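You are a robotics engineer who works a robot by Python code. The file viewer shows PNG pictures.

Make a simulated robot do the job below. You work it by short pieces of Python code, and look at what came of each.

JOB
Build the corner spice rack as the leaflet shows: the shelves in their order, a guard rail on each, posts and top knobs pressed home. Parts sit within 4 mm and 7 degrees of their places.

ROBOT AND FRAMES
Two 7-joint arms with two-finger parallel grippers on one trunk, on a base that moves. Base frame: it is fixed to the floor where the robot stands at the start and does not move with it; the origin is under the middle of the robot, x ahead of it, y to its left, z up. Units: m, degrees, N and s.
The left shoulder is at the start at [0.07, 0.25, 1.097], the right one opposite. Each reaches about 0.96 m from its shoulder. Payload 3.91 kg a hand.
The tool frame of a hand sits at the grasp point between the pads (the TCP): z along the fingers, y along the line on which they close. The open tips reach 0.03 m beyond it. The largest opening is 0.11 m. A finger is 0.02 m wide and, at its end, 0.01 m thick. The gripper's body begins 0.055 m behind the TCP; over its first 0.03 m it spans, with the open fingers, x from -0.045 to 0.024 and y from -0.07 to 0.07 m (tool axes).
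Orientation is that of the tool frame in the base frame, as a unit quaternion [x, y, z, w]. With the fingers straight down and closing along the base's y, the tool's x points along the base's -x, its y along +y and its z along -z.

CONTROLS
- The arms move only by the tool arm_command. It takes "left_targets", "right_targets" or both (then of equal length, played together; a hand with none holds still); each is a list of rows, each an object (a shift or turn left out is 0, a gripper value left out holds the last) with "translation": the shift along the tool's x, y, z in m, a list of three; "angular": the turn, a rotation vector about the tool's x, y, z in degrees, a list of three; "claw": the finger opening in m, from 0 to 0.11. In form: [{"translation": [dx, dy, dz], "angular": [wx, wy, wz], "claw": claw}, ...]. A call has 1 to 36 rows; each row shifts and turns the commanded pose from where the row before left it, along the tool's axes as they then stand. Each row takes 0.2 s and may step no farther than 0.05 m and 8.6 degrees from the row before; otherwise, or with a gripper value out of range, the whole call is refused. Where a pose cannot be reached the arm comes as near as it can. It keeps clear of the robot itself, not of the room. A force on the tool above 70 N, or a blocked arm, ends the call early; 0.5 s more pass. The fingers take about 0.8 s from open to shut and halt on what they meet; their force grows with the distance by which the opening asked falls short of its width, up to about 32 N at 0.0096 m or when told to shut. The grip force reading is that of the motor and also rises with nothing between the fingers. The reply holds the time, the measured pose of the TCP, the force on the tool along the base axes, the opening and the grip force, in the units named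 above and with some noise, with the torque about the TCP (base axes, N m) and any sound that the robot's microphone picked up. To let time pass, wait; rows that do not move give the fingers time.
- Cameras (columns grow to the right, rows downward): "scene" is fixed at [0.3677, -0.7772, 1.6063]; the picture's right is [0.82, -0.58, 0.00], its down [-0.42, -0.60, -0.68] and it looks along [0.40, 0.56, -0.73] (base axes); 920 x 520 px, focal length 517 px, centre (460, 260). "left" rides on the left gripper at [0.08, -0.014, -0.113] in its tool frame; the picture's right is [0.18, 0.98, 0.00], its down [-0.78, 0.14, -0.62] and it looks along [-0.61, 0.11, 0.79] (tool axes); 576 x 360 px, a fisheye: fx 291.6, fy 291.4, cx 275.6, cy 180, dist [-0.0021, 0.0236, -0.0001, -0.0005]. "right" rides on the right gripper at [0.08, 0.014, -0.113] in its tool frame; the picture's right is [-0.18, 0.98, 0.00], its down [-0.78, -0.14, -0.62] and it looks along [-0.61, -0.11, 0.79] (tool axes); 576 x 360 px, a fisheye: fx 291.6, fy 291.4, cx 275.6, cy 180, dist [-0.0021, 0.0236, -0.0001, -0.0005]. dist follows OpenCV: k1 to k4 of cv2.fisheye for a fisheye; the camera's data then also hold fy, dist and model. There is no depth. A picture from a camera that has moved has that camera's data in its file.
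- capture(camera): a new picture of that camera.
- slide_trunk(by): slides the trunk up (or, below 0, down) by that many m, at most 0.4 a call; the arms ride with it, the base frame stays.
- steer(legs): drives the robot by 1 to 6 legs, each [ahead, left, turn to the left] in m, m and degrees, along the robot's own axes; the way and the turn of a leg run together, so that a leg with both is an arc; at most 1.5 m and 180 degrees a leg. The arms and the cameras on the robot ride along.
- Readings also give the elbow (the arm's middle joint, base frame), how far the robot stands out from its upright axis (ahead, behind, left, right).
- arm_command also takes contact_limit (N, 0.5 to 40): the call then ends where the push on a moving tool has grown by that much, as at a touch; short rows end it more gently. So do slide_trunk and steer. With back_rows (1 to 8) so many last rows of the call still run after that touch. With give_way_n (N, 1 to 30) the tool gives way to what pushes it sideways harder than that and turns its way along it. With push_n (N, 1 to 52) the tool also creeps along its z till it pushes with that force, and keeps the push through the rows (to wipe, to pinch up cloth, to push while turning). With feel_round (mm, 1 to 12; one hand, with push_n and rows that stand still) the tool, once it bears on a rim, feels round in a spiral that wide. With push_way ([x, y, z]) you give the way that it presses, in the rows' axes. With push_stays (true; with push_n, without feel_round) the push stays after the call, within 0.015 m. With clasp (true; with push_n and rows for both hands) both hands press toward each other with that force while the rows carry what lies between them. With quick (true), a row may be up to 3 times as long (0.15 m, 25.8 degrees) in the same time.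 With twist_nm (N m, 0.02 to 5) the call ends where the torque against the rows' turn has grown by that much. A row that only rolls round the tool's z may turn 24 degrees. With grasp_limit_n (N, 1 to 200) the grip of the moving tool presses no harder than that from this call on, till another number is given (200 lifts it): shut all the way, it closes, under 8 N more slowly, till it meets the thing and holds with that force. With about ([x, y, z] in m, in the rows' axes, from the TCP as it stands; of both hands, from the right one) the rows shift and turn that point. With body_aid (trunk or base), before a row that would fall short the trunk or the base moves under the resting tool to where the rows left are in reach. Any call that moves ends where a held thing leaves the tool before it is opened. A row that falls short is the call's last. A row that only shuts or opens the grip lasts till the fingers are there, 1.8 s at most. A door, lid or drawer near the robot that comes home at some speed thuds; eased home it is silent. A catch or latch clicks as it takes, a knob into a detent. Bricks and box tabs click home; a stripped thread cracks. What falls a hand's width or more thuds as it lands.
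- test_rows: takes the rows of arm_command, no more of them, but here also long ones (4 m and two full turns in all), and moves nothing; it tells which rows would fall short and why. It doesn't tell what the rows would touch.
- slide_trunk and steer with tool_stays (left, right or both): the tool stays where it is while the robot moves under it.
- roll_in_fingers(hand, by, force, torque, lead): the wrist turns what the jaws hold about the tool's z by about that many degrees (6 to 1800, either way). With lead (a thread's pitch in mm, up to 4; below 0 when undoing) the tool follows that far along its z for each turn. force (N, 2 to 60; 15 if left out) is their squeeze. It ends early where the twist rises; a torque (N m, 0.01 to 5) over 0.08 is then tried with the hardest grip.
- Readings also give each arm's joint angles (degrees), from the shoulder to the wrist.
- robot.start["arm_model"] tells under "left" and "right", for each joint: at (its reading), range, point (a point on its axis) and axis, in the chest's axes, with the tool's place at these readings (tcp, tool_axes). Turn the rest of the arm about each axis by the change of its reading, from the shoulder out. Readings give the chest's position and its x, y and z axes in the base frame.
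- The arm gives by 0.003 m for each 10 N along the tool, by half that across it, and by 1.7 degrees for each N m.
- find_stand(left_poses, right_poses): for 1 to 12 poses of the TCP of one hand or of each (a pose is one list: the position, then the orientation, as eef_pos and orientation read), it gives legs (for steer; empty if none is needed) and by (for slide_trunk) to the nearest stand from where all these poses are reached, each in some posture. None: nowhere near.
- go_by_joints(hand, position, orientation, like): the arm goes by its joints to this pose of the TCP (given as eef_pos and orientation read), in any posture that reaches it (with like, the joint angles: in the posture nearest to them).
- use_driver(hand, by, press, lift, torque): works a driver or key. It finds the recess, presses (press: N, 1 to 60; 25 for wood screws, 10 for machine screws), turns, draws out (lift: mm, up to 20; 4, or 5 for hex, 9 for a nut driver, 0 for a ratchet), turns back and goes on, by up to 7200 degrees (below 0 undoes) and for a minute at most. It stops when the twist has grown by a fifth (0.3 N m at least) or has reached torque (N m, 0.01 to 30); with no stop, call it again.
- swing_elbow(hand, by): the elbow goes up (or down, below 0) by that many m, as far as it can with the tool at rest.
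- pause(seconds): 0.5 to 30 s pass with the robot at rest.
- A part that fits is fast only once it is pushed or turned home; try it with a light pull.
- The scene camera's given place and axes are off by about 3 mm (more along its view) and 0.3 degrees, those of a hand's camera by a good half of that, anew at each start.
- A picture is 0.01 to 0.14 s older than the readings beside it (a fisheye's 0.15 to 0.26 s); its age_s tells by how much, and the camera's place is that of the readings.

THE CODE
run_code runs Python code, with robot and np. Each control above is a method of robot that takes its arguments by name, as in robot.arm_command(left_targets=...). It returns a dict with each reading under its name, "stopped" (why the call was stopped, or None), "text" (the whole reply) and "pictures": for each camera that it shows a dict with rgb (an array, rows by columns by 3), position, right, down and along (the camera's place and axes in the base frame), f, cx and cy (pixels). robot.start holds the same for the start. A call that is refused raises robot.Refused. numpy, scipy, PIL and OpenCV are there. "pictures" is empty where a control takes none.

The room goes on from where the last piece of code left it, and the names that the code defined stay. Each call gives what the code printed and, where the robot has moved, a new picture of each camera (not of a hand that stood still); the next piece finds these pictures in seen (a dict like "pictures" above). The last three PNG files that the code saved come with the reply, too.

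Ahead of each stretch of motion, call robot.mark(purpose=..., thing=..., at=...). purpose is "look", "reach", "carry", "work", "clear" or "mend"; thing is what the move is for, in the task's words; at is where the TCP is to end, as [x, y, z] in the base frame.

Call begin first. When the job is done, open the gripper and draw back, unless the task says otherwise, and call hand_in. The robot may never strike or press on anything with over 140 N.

Request:
begin()

```text
The code runs in /workdir/runs/start0.
clock: 0.0
left_eef_pos: [0.4146, 0.0813, 1.0626]
left_orientation: [0.001, 1.0, 0.001, -0.001]
left_ft_force: [0.3, -0.9, -1.0]
left_ft_torque: [0.01, 0.0, 0.01]
left_finger_gap: 0.1099
left_gripper_force: 0.1
left_joint angles: [88.1, 27.0, -60.6, 121.4, 104.2, -115.0, 97.2]
left_elbow: [0.4353, 0.4157, 1.0952]
right_eef_pos: [0.4178, -0.3487, 1.0283]
right_orientation: [0.0, 1.0, 0.0, -0.001]
right_ft_force: [-0.8, -0.7, 0.0]
right_ft_torque: [0.0, 0.02, -0.01]
right_finger_gap: 0.1102
right_gripper_force: 0.1
right_joint angles: [71.2, 69.5, -45.5, 127.3, -78.5, 115.1, -122.2]
right_elbow: [0.2215, -0.619, 1.0599]
trunk travel left (down, up): [-0.532, 0.408]
robot x, y, heading: [-0.0026, 0.0013, 0.0]
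stands out: [0.509, 0.29, 0.495, 0.703]
chest position: [0.0044, -0.0018, 1.0956]
chest axes: [[1.0, 0.0, -0.0033], [0.0, 1.0, 0.001], [0.0033, -0.001, 1.0]]
at 0 s; pictures: scene, right, left
```

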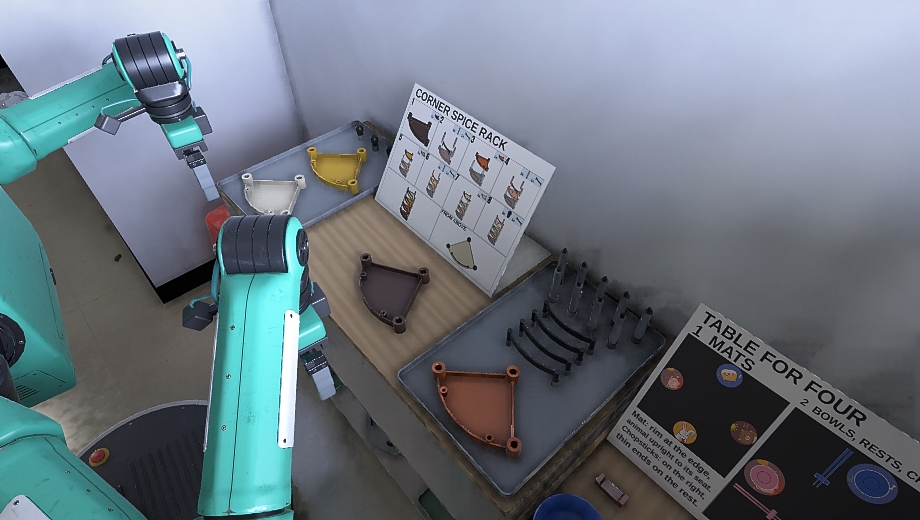

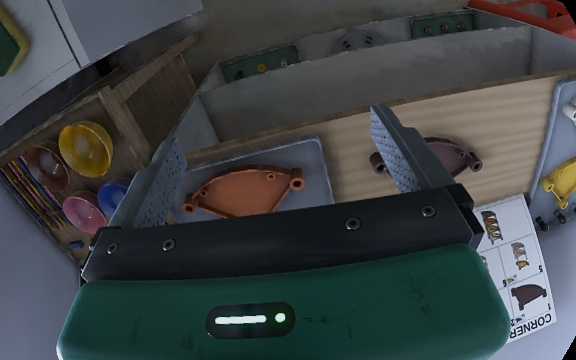

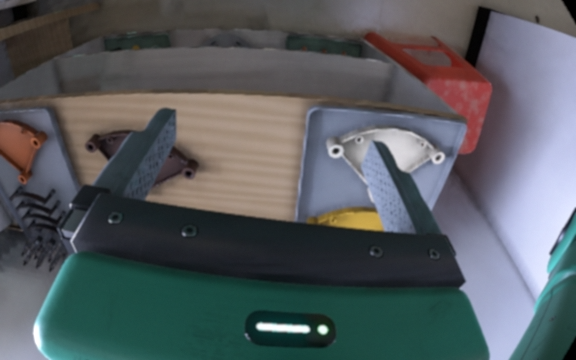

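```python
from PIL import Image
import cv2, os
print(os.getcwd())
S=robot.start
print(S.keys())
for k,p in S['pictures'].items():
    print(k,{a:b for a,b in p.items() if a!='rgb'}, p['rgb'].shape)
def crop(rgb,x0,y0,x1,y1,s,name):
    im=Image.fromarray(rgb[y0:y1,x0:x1]).resize((int((x1-x0)*s),int((y1-y0)*s)),Image.BICUBIC); im.save(name); return name
sc=S['pictures']['scene']['rgb']
crop(sc,365,75,565,305,5,'a.png')
crop(sc,390,230,680,500,4,'b.png')
crop(sc,200,100,450,350,4.5,'c.png')
print(S['arm_model'])
```

```text
/workdir/runs/start0
dict_keys(['stopped', 'text', 'clock', 'left_eef_pos', 'left_orientation', 'left_ft_force', 'left_ft_torque', 'left_finger_gap', 'left_gripper_force', 'left_joint angles', 'left_elbow', 'right_eef_pos', 'right_orientation', 'right_ft_force', 'right_ft_torque', 'right_finger_gap', 'right_gripper_force', 'right_joint angles', 'right_elbow', 'trunk travel left (down, up)', 'robot x, y, heading', 'stands out', 'chest position', 'chest axes', 'pictures', 'arm_model'])
scene {'position': array([ 0.3677, -0.7772,  1.6063]), 'right': array([ 0.8164, -0.5775,  0.    ]), 'down': array([-0.4212, -0.5955, -0.6841]), 'along': array([ 0.395 ,  0.5585, -0.7294]), 'f': 516.7, 'cx': 460.0, 'cy': 260.0, 'age_s': 0.085} (520, 920, 3)
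right {'position': array([ 0.3387, -0.3365,  1.1428]), 'right': array([0.1774, 0.9841, 0.0019]), 'down': array([ 0.7766, -0.1412,  0.614 ]), 'along': array([ 0.6045, -0.1075, -0.7894]), 'f': 291.6, 'cx': 275.6, 'cy': 180.0, 'fy': 291.4, 'dist': array([-0.0021,  0.0236, -0.0001, -0.0005]), 'model': 'fisheye', 'age_s': 0.195} (360, 576, 3)
left {'position': array([0.337 , 0.0658, 1.1771]), 'right': array([-0.1779,  0.9841,  0.0018]), 'down': array([0.7762, 0.1393, 0.6149]), 'along': array([ 0.6048,  0.1107, -0.7886]), 'f': 291.6, 'cx': 275.6, 'cy': 180.0, 'fy': 291.4, 'dist': array([-0.0021,  0.0236, -0.0001, -0.0005]), 'model': 'fisheye', 'age_s': 0.223} (360, 576, 3)
{'left': {'at': [88.15, 26.97, -60.61, 121.43, 104.2, -115.03, 97.17], 'range': [[-66.0, 170.0], [-23.0, 147.0], [-147.0, 147.0], [2.0, 144.0], [-164.0, 164.0], [-115.0, 115.0], [-172.0, 172.0]], 'point': [[0.0663, 0.1755, 0.0004], [0.0663, 0.2511, 0.0003], [0.1732, 0.3056, -0.0029], [0.4309, 0.417, -0.0006], [0.4367, 0.3103, 0.054], [0.4076, 0.0842, 0.1605], [0.408, 0.0841, 0.1055]], 'axis': [[0.0, -1.0, 0.001], [0.029, 0.001, 0.9996], [-0.8908, -0.4536, 0.0263], [0.1972, -0.4383, -0.8769], [0.1154, 0.8987, -0.4232], [-0.9922, 0.1247, -0.0057], [-0.0057, 0.0009, 1.0]], 'slides': [False, False, False, False, False, False, False], 'tcp': [0.4087, 0.084, -0.0295], 'tool_axes': [[-1.0, -0.0001, -0.0057], [-0.0001, 1.0, -0.0009], [0.0057, -0.0009, -1.0]]}, 'right': {'at': [71.19, 69.45, -45.47, 127.3, -78.54, 115.11, -122.18], 'range': [[-66.0, 170.0], [-23.0, 147.0], [-147.0, 147.0], [2.0, 144.0], [-164.0, 164.0], [-115.0, 115.0], [-172.0, 172.0]], 'point': [[0.0663, -0.1733, 0.0007], [0.0663, -0.2489, 0.0008], [0.1062, -0.3613, -0.0125], [0.2165, -0.6185, -0.0346], [0.289, -0.5395, 0.0196], [0.4097, -0.3466, 0.1268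], [0.41, -0.3467, 0.0718]], 'axis': [[0.0, -1.0, 0.001], [-0.3192, -0.001, -0.9477], [0.3326, -0.9365, -0.1111], [-0.3947, -0.2452, 0.8855], [0.4798, 0.7669, 0.4262], [-0.8463, 0.5326, -0.0055], [0.0058, -0.0012, -1.0]], 'slides': [False, False, False, False, False, False, False], 'tcp': [0.4108, -0.3468, -0.0632], 'tool_axes': [[-1.0, 0.0, -0.0058], [0.0, 1.0, -0.0012], [0.0058, -0.0012, -1.0]]}}
at 0 s; pictures: a.png, b.png, c.png
```

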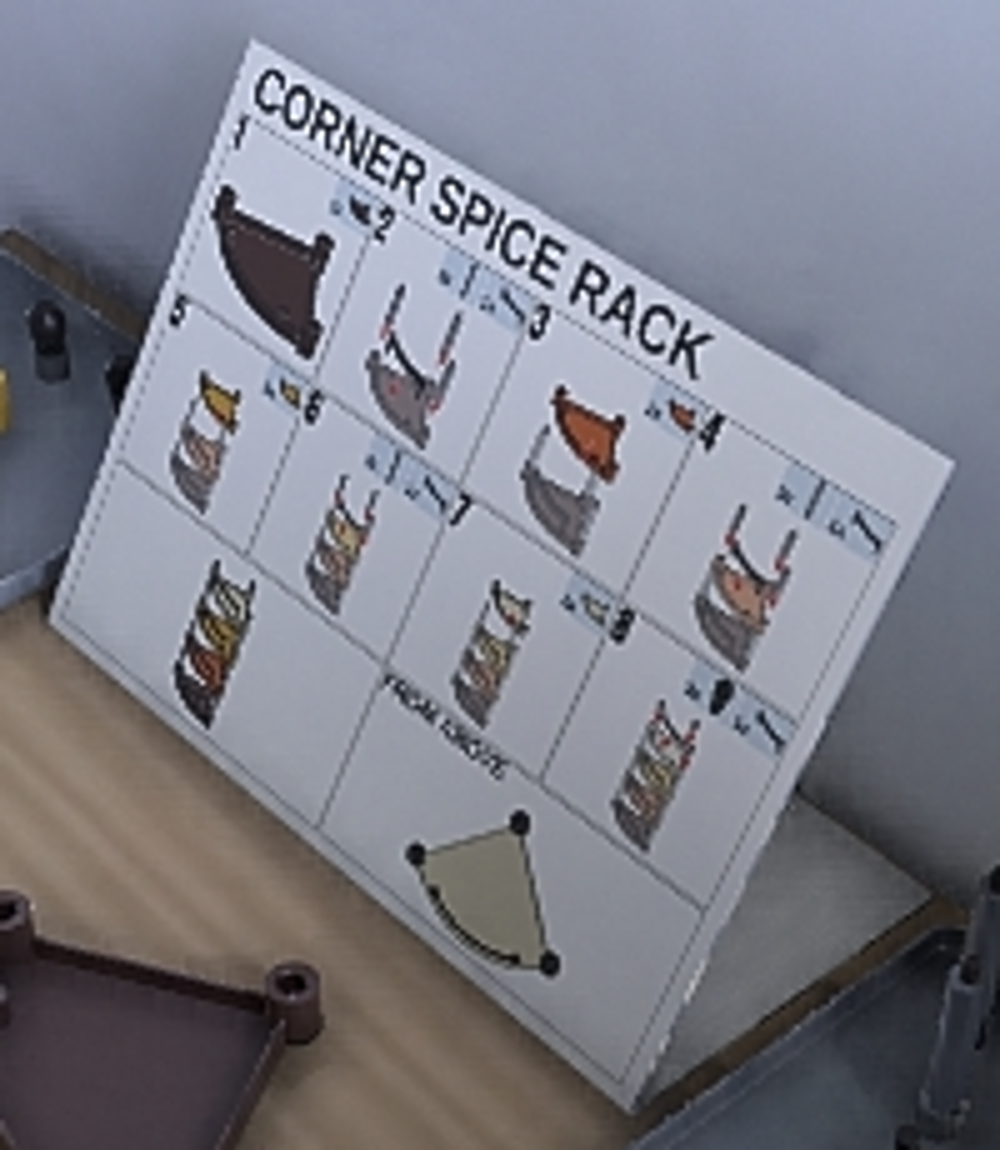

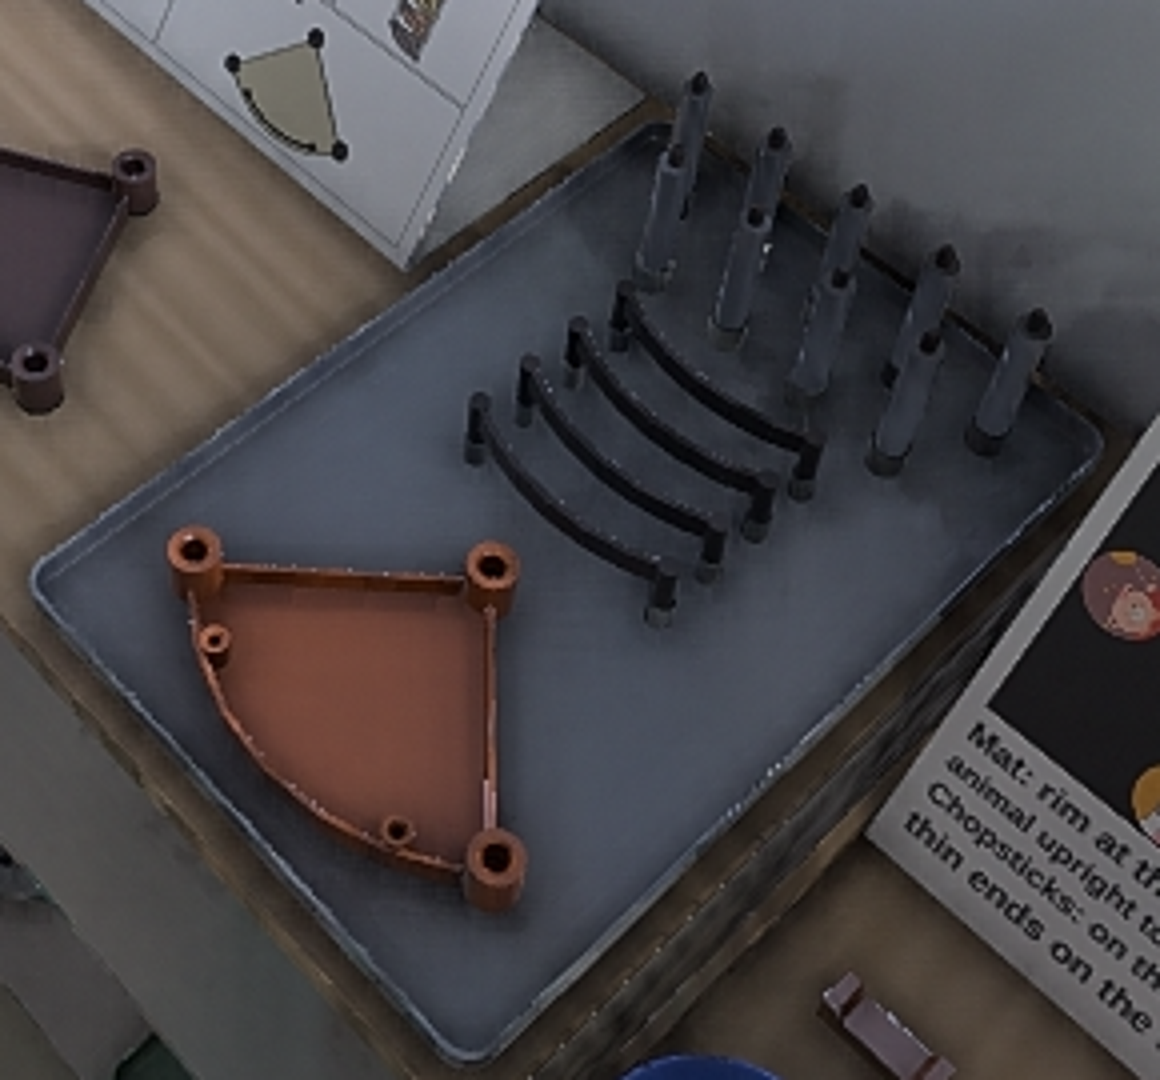

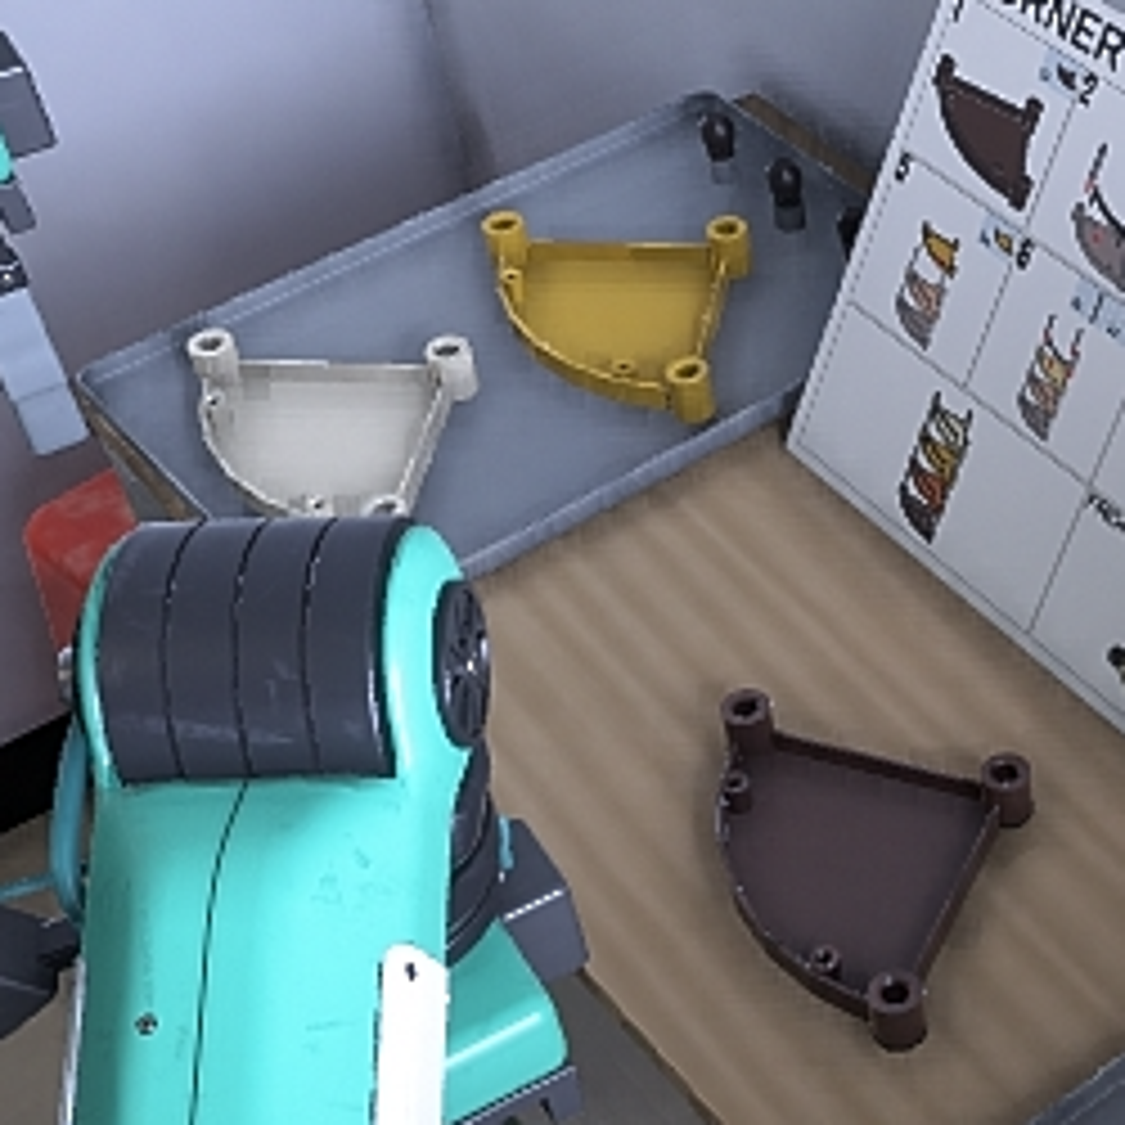

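```python
def cap(cam):
    r=robot.capture(camera=cam); return r['pictures'][cam]
def avg(cam,n=8):
    ps=[cap(cam) for i in range(n)]
    p=dict(ps[-1]); p['rgb']=np.clip(np.mean([q['rgb'].astype(float) for q in ps],0)+.5,0,255).astype(np.uint8)
    for k in ['position','right','down','along']:
        p[k]=np.mean([q[k] for q in ps],0)
    return p
r=robot.capture(camera='scene'); print(r['text'])
P0={c:avg(c,8) for c in ['scene','left','right']}
for c in P0: print({a:b for a,b in P0[c].items() if a!='rgb'})
def gam(rgb,g=0.6): return (255*(rgb/255.)**g).astype(np.uint8)
sc=P0['scene']['rgb']
src=np.float32([[415.3,82.5],[556,167],[491.3,297.5],[374.5,199.3]])
H=cv2.getPerspectiveTransform(src,np.float32([[0,0],[1400,0],[1400,1100],[0,1100]]))
Image.fromarray(cv2.warpPerspective(sc,H,(1400,1100),flags=cv2.INTER_LANCZOS4)).save('a.png')
crop(gam(P0['left']['rgb'],.8),0,0,576,360,2.5,'b.png')
crop(gam(P0['right']['rgb'],.8),0,0,576,360,2.5,'c.png')
print(robot.capture(camera='scene')['clock'])
```

```text
taken
{'position': array([ 0.3677, -0.7772,  1.6063]), 'right': array([ 0.8164, -0.5775,  0.    ]), 'down': array([-0.4212, -0.5955, -0.6841]), 'along': array([ 0.395 ,  0.5585, -0.7294]), 'f': 516.7, 'cx': 460.0, 'cy': 260.0, 'age_s': 0.085}
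{'position': array([0.337 , 0.0658, 1.1771]), 'right': array([-0.1779,  0.9841,  0.0018]), 'down': array([0.7762, 0.1393, 0.6149]), 'along': array([ 0.6048,  0.1107, -0.7886]), 'f': 291.6, 'cx': 275.6, 'cy': 180.0, 'fy': 291.4, 'dist': array([-0.0021,  0.0236, -0.0001, -0.0005]), 'model': 'fisheye', 'age_s': 0.223}
{'position': array([ 0.3387, -0.3365,  1.1428]), 'right': array([0.1774, 0.9841, 0.0019]), 'down': array([ 0.7766, -0.1412,  0.614 ]), 'along': array([ 0.6045, -0.1075, -0.7894]), 'f': 291.6, 'cx': 275.6, 'cy': 180.0, 'fy': 291.4, 'dist': array([-0.0021,  0.0236, -0.0001, -0.0005]), 'model': 'fisheye', 'age_s': 0.195}
Traceback (most recent call last):
  File "code2", line 20, in <module>
    print(robot.capture(camera='scene')['clock'])
          ~~~~~~~~~~~~~~~~~~~~~~~~~~~~~^^^^^^^^^
KeyError: 'clock'
at 0 s; pictures: a.png, b.png, c.png
```

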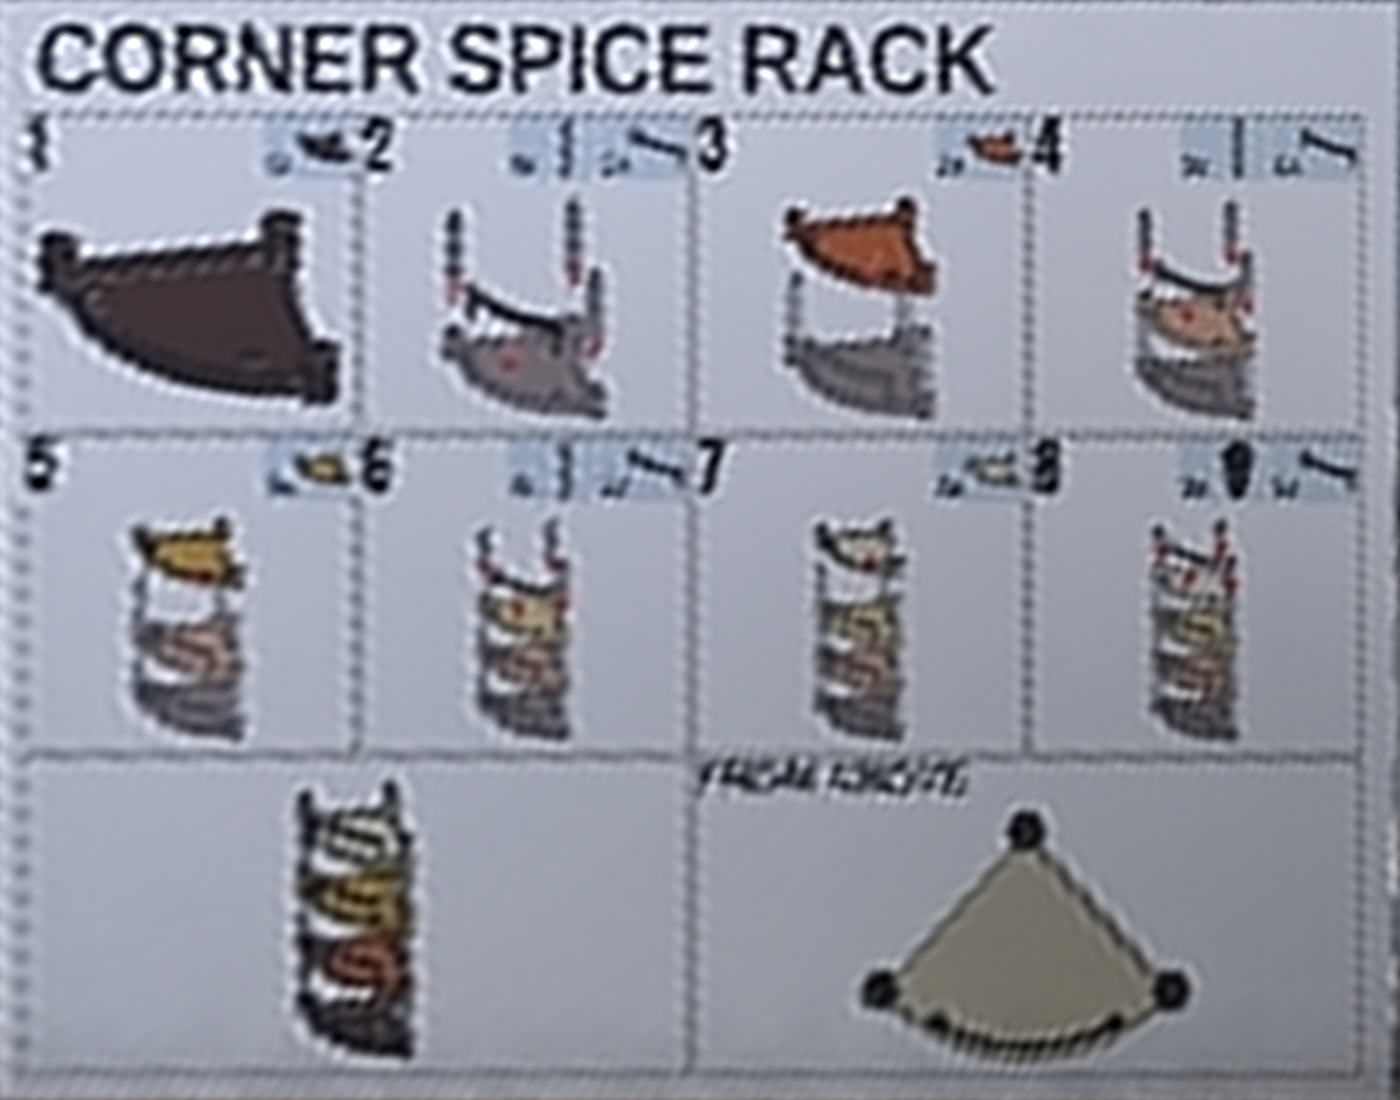

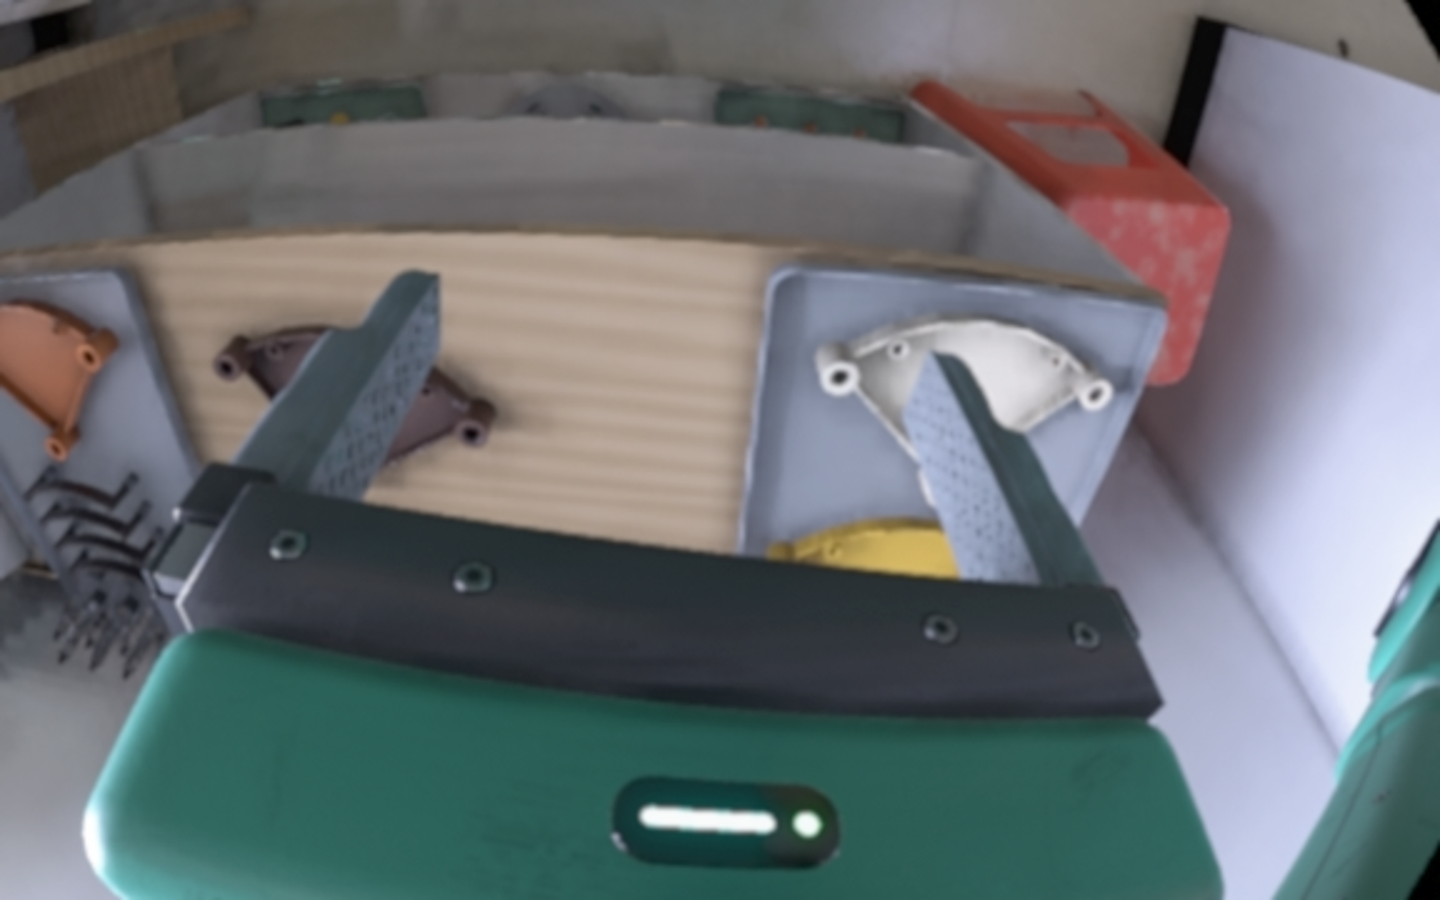

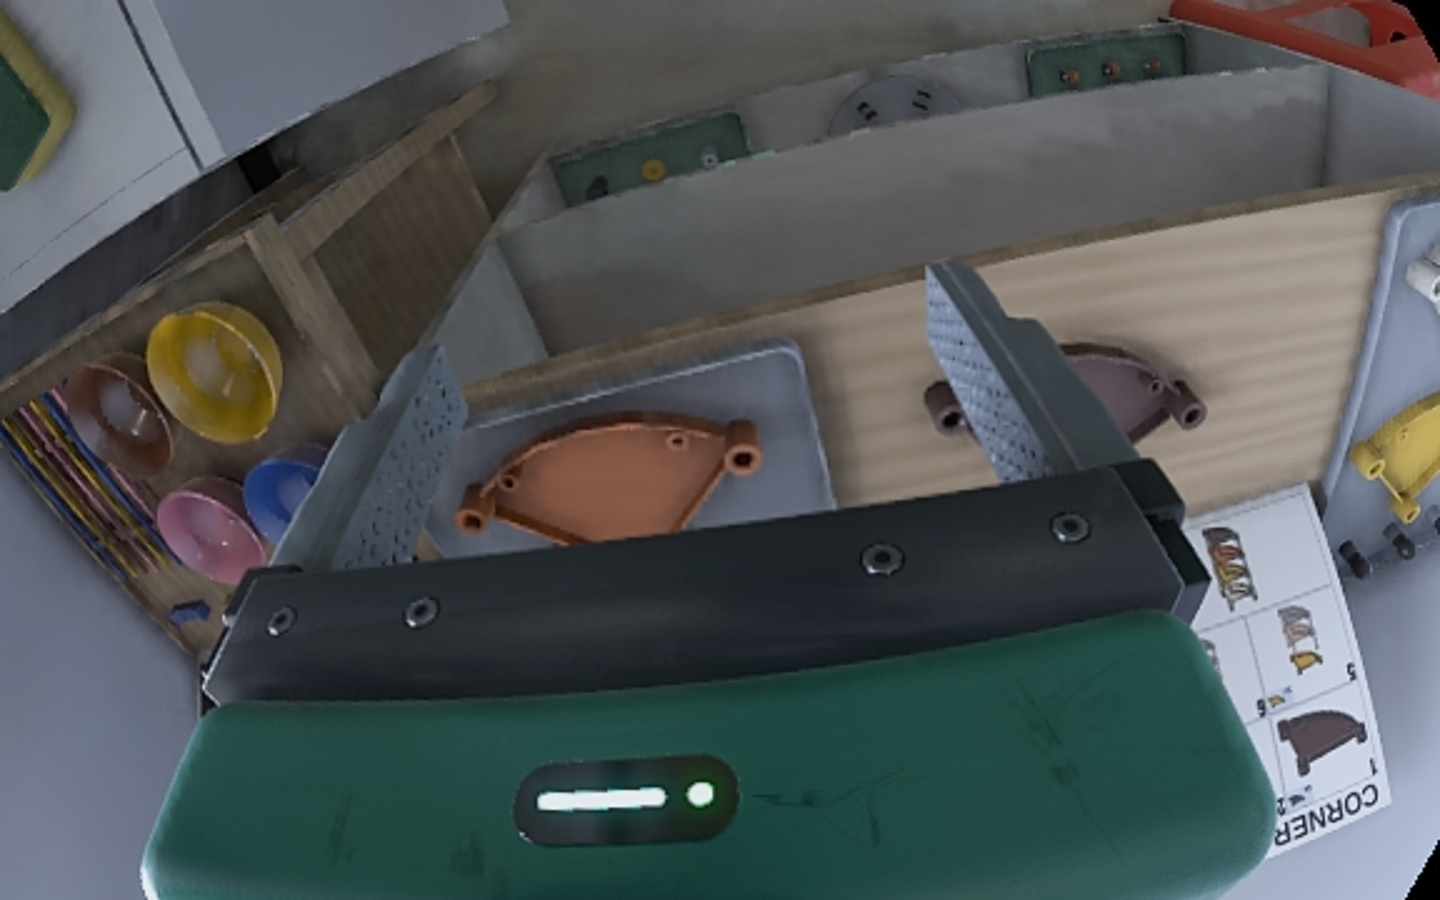

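```python
from PIL import ImageDraw
from scipy.spatial.transform import Rotation as Rot
from scipy.optimize import least_squares
np.set_printoptions(precision=4,suppress=True,linewidth=150)
def camR(p): 
    M=np.array([p['right'],p['down'],p['along']]).T
    u,s,vt=np.linalg.svd(M); return u@vt
# pixel convention: continuous coords, pixel i covers [i,i+1)
def proj(p,X):
    X=np.atleast_2d(X); c=(X-p['position'])@camR(p)
    if p.get('model')=='fisheye':
        r=np.hypot(c[:,0],c[:,1]); th=np.arctan2(r,c[:,2]); k=p['dist']
        td=th*(1+k[0]*th**2+k[1]*th**4+k[2]*th**6+k[3]*th**8)
        s=td/np.maximum(r,1e-12)
        return np.c_[p['f']*c[:,0]*s+p['cx'],p['fy']*c[:,1]*s+p['cy']]
    return np.c_[p['f']*c[:,0]/c[:,2]+p['cx'],p['f']*c[:,1]/c[:,2]+p['cy']]
def ray(p,uv):
    u,v=uv
    if p.get('model')=='fisheye':
        a=(u-p['cx'])/p['f']; b=(v-p['cy'])/p['fy']; td=np.hypot(a,b); k=p['dist']; th=td
        for i in range(30):
            fv=th*(1+k[0]*th**2+k[1]*th**4+k[2]*th**6+k[3]*th**8)-td
            th-=fv/(1+3*k[0]*th**2+5*k[1]*th**4+7*k[2]*th**6+9*k[3]*th**8)
        d=np.array([np.sin(th)*a/max(td,1e-12),np.sin(th)*b/max(td,1e-12),np.cos(th)])
    else:
        d=np.array([(u-p['cx'])/p['f'],(v-p['cy'])/p['f'],1.]); d/=np.linalg.norm(d)
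    return camR(p)@d
def onz(p,uv,z):
    d=ray(p,uv); return p['position']+d*(z-p['position'][2])/d[2]
def tri(obs):
    A=np.zeros((3,3)); b=np.zeros(3)
    for p,uv in obs:
        d=ray(p,uv); M=np.eye(3)-np.outer(d,d); A+=M; b+=M@p['position']
    X=np.linalg.solve(A,b)
    return X,[np.round(proj(p,X)[0]-uv,2) for p,uv in obs]
def zoom(p,x0,y0,x1,y1,s,name=None,g=0.7,pts=None,lines=None,step=10):
    rgb=p['rgb'] if isinstance(p,dict) else p
    x0=max(int(x0),0);y0=max(int(y0),0);x1=min(int(x1),rgb.shape[1]);y1=min(int(y1),rgb.shape[0])
    im=Image.fromarray(gam(rgb[y0:y1,x0:x1],g)).resize((int((x1-x0)*s),int((y1-y0)*s)),Image.BICUBIC)
    d=ImageDraw.Draw(im)
    for x in range((x0//step+1)*step,x1,step):
        d.line([((x-x0)*s,0),((x-x0)*s,8)],fill=(255,255,0)); d.text(((x-x0)*s+2,8),str(x),fill=(255,255,0))
    for y in range((y0//step+1)*step,y1,step):
        d.line([(0,(y-y0)*s),(8,(y-y0)*s)],fill=(255,255,0)); d.text((10,(y-y0)*s-5),str(y),fill=(255,255,0))
    if pts is not None:
        for u,v in pts:
            a,b=(u-x0)*s,(v-y0)*s; d.line([(a-4,b),(a+4,b)],fill=(0,255,0)); d.line([(a,b-4),(a,b+4)],fill=(0,255,0))
    if lines is not None:
        for L in lines:
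            d.line([((u-x0)*s,(v-y0)*s) for u,v in L],fill=(0,255,0))
    if name: im.save(name)
    return im
zoom(P0['scene'],345,240,445,340,11,'a.png')
zoom(P0['scene'],420,350,535,465,10,'b.png')
zoom(P0['scene'],495,240,670,395,7,'c.png',g=.5)
s_,l_,r_=P0['scene'],P0['left'],P0['right']
print('brown L',tri([(s_,(200+746/4.5,100+706/4.5)),(l_,(474/2.5,431/2.5)),(r_,(1191/2.5,413/2.5))]))
print('brown R',tri([(s_,(200+896/4.5,100+992/4.5)),(l_,(227/2.5,367/2.5)),(r_,(952/2.5,418/2.5))]))
print('orange L',tri([(s_,(390+194/4,230+550/4)),(l_,(89/2.5,356/2.5)),(r_,(744/2.5,459/2.5))]))
print('orange R',tri([(s_,(390+497/4,230+856/4)),(r_,(471/2.5,521/2.5))]))
print('orange C',tri([(s_,(390+492/4,230+566/4)),(l_,(58/2.5,447/2.5))]))
print('white L',tri([(s_,(200+211/4.5,100+344/4.5)),(l_,(1095/2.5,394/2.5))]))
print('yellow R',tri([(s_,(200+688/4.5,100+373/4.5)),(r_,(1375/2.5,467/2.5))]))
print('yellow C',tri([(s_,(200+728/4.5,100+229/4.5)),(r_,(1411/2.5,513/2.5))]))
print('leaf BL',tri([(s_,(374.5,199.3)),(r_,(1308/2.5,484/2.5))]))
print('leaf TL',tri([(s_,(415.3,82.5)),(r_,(1391/2.5,804/2.5))]))
```

```text
brown L (array([ 0.6466, -0.0268,  0.786 ]), [array([-0.01,  1.66]), array([ 0.35, -0.02]), array([1.21, 1.46])])
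brown R (array([ 0.6188, -0.2164,  0.7874]), [array([0.08, 1.21]), array([ 0.03, -0.63]), array([1.35, 1.56])])
orange L (array([ 0.6224, -0.3505,  0.7921]), [array([0.2 , 0.84]), array([-0.21, -0.48]), array([1.23, 0.92])])
orange R (array([ 0.6417, -0.54  ,  0.7943]), [array([-0.46,  1.32]), array([0.78, 1.  ])])
orange C (array([ 0.7286, -0.4324,  0.7909]), [array([ 0.07, -0.11]), array([-0.02, -0.1 ])])
white L (array([0.5319, 0.3892, 0.7967]), [array([-0.21,  0.55]), array([0.2 , 0.83])])
yellow R (array([0.7471, 0.2296, 0.7819]), [array([0.25, 0.25]), array([0.35, 0.02])])
yellow C (array([0.8308, 0.3392, 0.7825]), [array([0.34, 0.32]), array([0.43, 0.01])])
leaf BL (array([0.7695, 0.1623, 0.7635]), [array([0.11, 0.15]), array([0.18, 0.03])])
leaf TL (array([0.9182, 0.1759, 1.0259]), [array([0.26, 0.25]), array([0.33, 0.05])])
at 0 s; pictures: a.png, b.png, c.png
```

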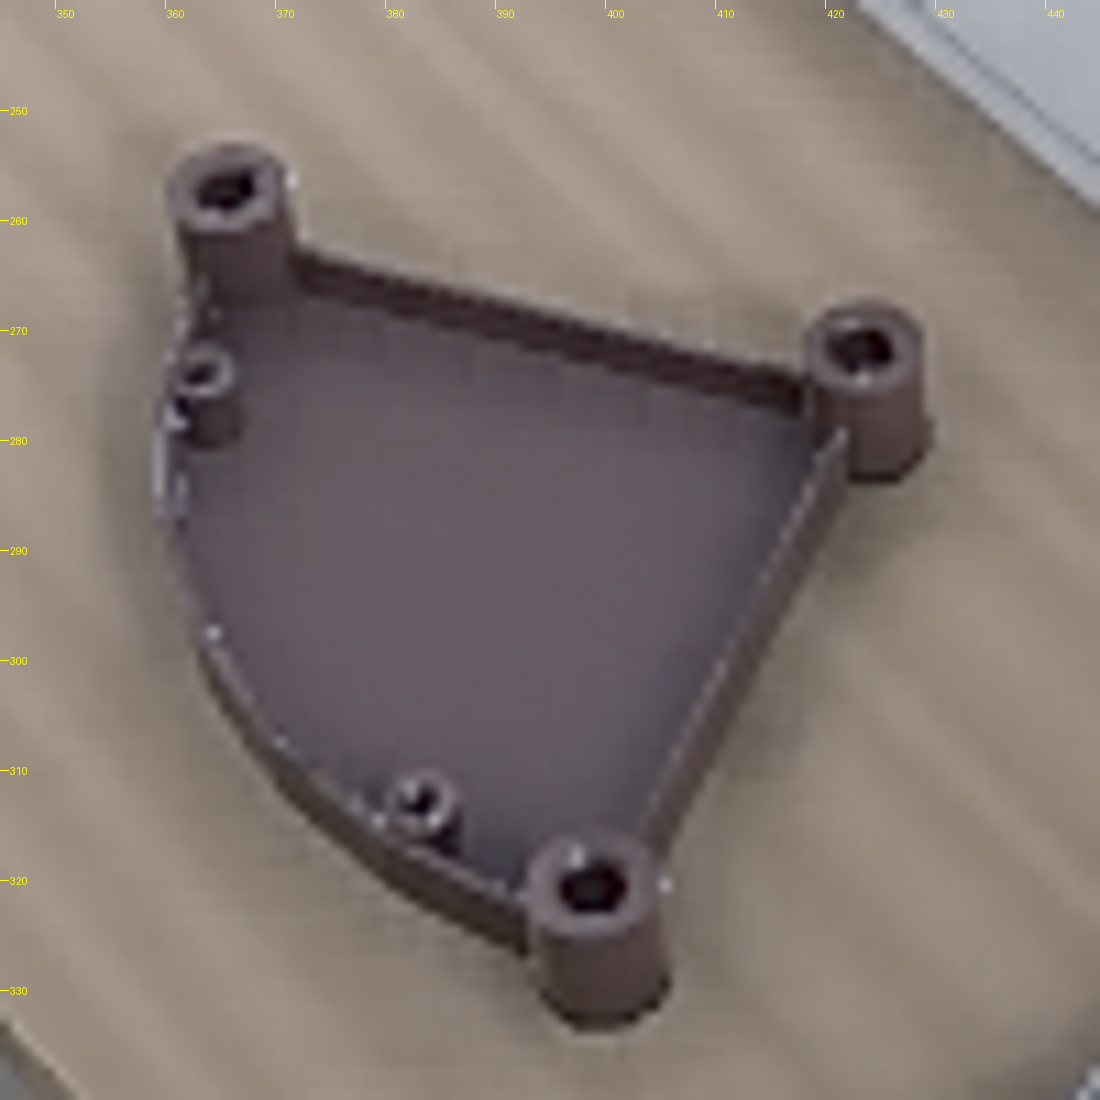

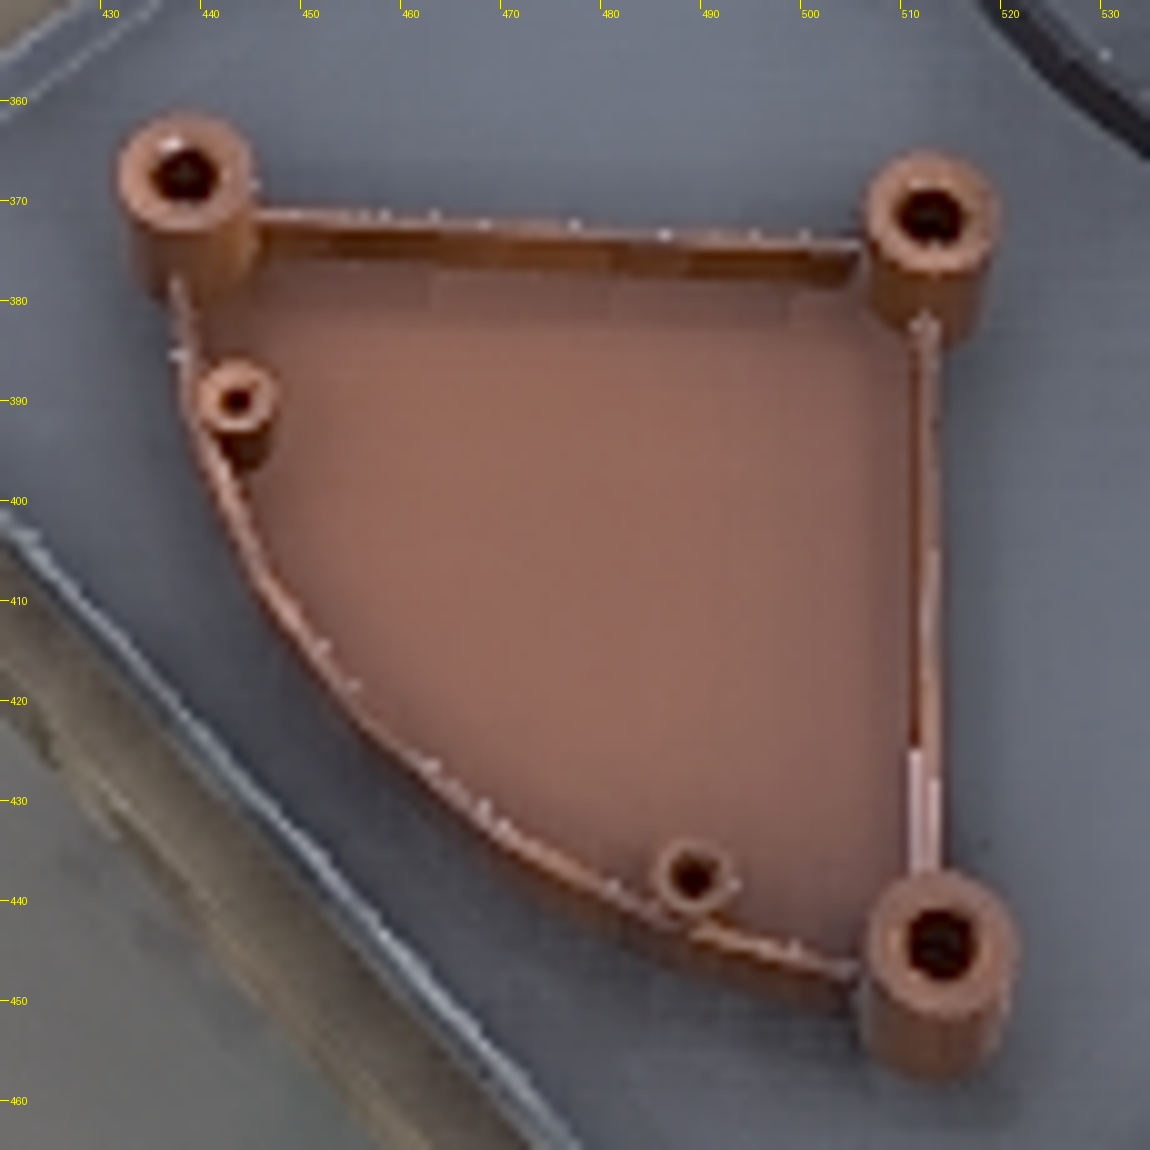

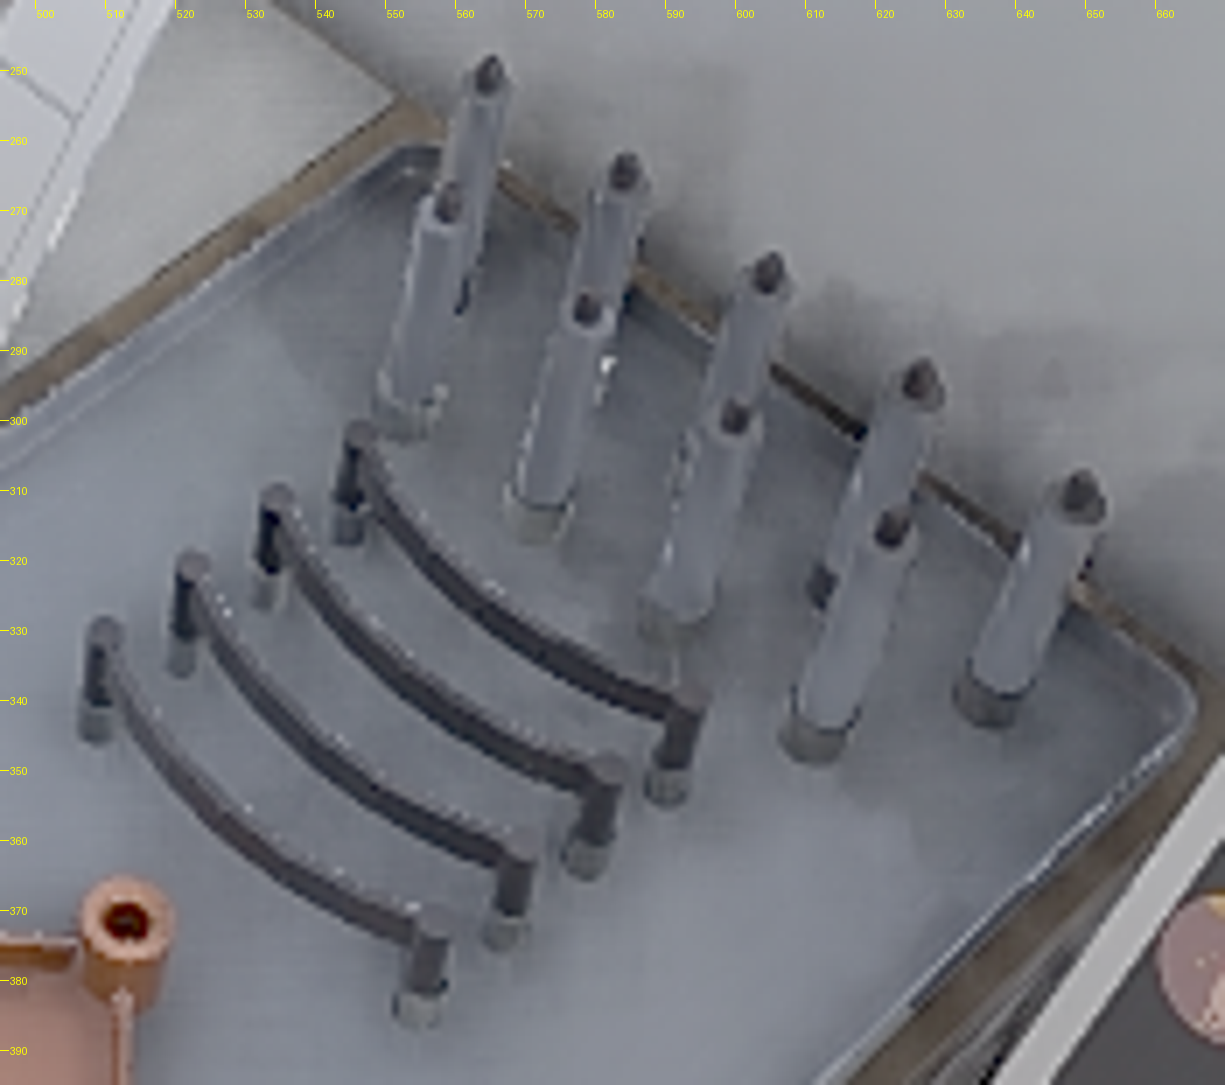

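```python
def cpx(x,y): return (495+x/7,240+y/7)
def vert(p,uvb,uvt,zb):
    B=onz(p,uvb,zb); d=ray(p,uvt); o=p['position']
    t=np.dot(B[:2]-o[:2],d[:2])/np.dot(d[:2],d[:2]); T=o+t*d
    return B,T
for n,b,t in [('brownR',(345+602/11,240+985/11),(345+592/11,240+887/11)),('brownC',(345+870/11,240+440/11),(345+861/11,240+348/11))]:
    print(n,vert(s_,t,b,0.787))
print('orR',vert(s_,(420+94,350+94.4),(420+93.3,350+102),0.791))
zt=0.759
for n,b,t in [('p',(812,737),(893,515)),('p',(985,703),(1082,482)),('p',(538,522),(588,298)),('p',(675,625),(737,405)),('p',(408,420),(448,190))]:
    print(n,vert(s_,cpx(*b),cpx(*t),zt))
for n,b,t in [('r',(417,1013),(430,935)),('r',(95,732),(103,630)),('r',(504,935),(518,855)),('r',(181,664),(192,562)),('r',(585,863),(605,770)),('r',(268,598),(277,497)),('r',(667,790),(688,703)),('r',(349,535),(360,433))]:
    print(n,vert(s_,cpx(*b),cpx(*t),zt))
for n,uv in [('bL',(345+226/11,240+188/11)),('bC',(345+861/11,240+348/11)),('bR',(345+592/11,240+887/11))]: print(n,onz(s_,uv,.787))
for n,uv in [('oL',(420+18.5,350+17.4)),('oC',(420+93.1,350+21.5)),('oR',(420+94,350+94.4))]: print(n,onz(s_,uv,.791))
for n,uv in [('o1',(420+23.7,350+40)),('o2',(420+69.3,350+87.6))]: print(n,onz(s_,uv,.779))
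print('table back',onz(s_,cpx(410,97),.755),onz(s_,cpx(1205,665),.755))
print('leaf',onz(s_,(491.3,297.5),.757),onz(s_,(556,167),1.026))
print('table front',onz(s_,(330,318),.755),onz(s_,(480,490),.755))
zoom(P0['scene'],295,110,400,200,11,'a.png')
zoom(P0['left'],0,170,90,280,10,'b.png',g=.5)
zoom(P0['right'],500,140,576,250,10,'c.png',g=.6)
```

```text
brownR (array([ 0.6196, -0.2136,  0.787 ]), array([ 0.6189, -0.2133,  0.7574]))
brownC (array([ 0.728 , -0.1324,  0.787 ]), array([ 0.7283, -0.1326,  0.7598]))
orR (array([ 0.6441, -0.538 ,  0.791 ]), array([ 0.6448, -0.5388,  0.7618]))
p (array([ 0.9351, -0.484 ,  0.759 ]), array([ 0.9348, -0.4834,  0.8601]))
p (array([ 0.9831, -0.5041,  0.759 ]), array([ 0.9832, -0.5043,  0.8598]))
p (array([ 0.925 , -0.3855,  0.759 ]), array([ 0.9238, -0.3838,  0.8585]))
p (array([ 0.9313, -0.4349,  0.759 ]), array([ 0.9304, -0.4333,  0.8576]))
p (array([ 0.9198, -0.3352,  0.759 ]), array([ 0.9184, -0.3335,  0.8605]))
r (array([ 0.7871, -0.4844,  0.759 ]), array([ 0.7861, -0.483 ,  0.797 ]))
r (array([ 0.7734, -0.3676,  0.759 ]), array([ 0.7725, -0.3668,  0.8073]))
r (array([ 0.8218, -0.4805,  0.759 ]), array([ 0.8206, -0.4787,  0.7972]))
r (array([ 0.8076, -0.3638,  0.759 ]), array([ 0.8069, -0.363 ,  0.8069]))
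r (array([ 0.855 , -0.4769,  0.759 ]), array([ 0.8539, -0.4751,  0.8029]))
r (array([ 0.8427, -0.3606,  0.759 ]), array([ 0.8412, -0.3589,  0.8057]))
r (array([ 0.8898, -0.4731,  0.759 ]), array([ 0.8888, -0.4715,  0.7997]))
r (array([ 0.8768, -0.3572,  0.759 ]), array([ 0.8752, -0.3552,  0.8057]))
bL [ 0.6479 -0.0235  0.787 ]
bC [ 0.728  -0.1324  0.787 ]
bR [ 0.6196 -0.2136  0.787 ]
oL [ 0.6235 -0.3481  0.791 ]
oC [ 0.7284 -0.4326  0.791 ]
oR [ 0.6441 -0.538   0.791 ]
o1 [ 0.6093 -0.3855  0.779 ]
o2 [ 0.6221 -0.5018  0.779 ]
table back [ 1.0144 -0.2331  0.755 ] [ 1.0469 -0.5301  0.755 ]
leaf [ 0.8189 -0.2536  0.757 ] [ 0.9636 -0.2427  1.026 ]
table front [ 0.518  -0.1046  0.755 ] [ 0.5646 -0.554   0.755 ]
at 0 s; pictures: a.png, b.png, c.png
```

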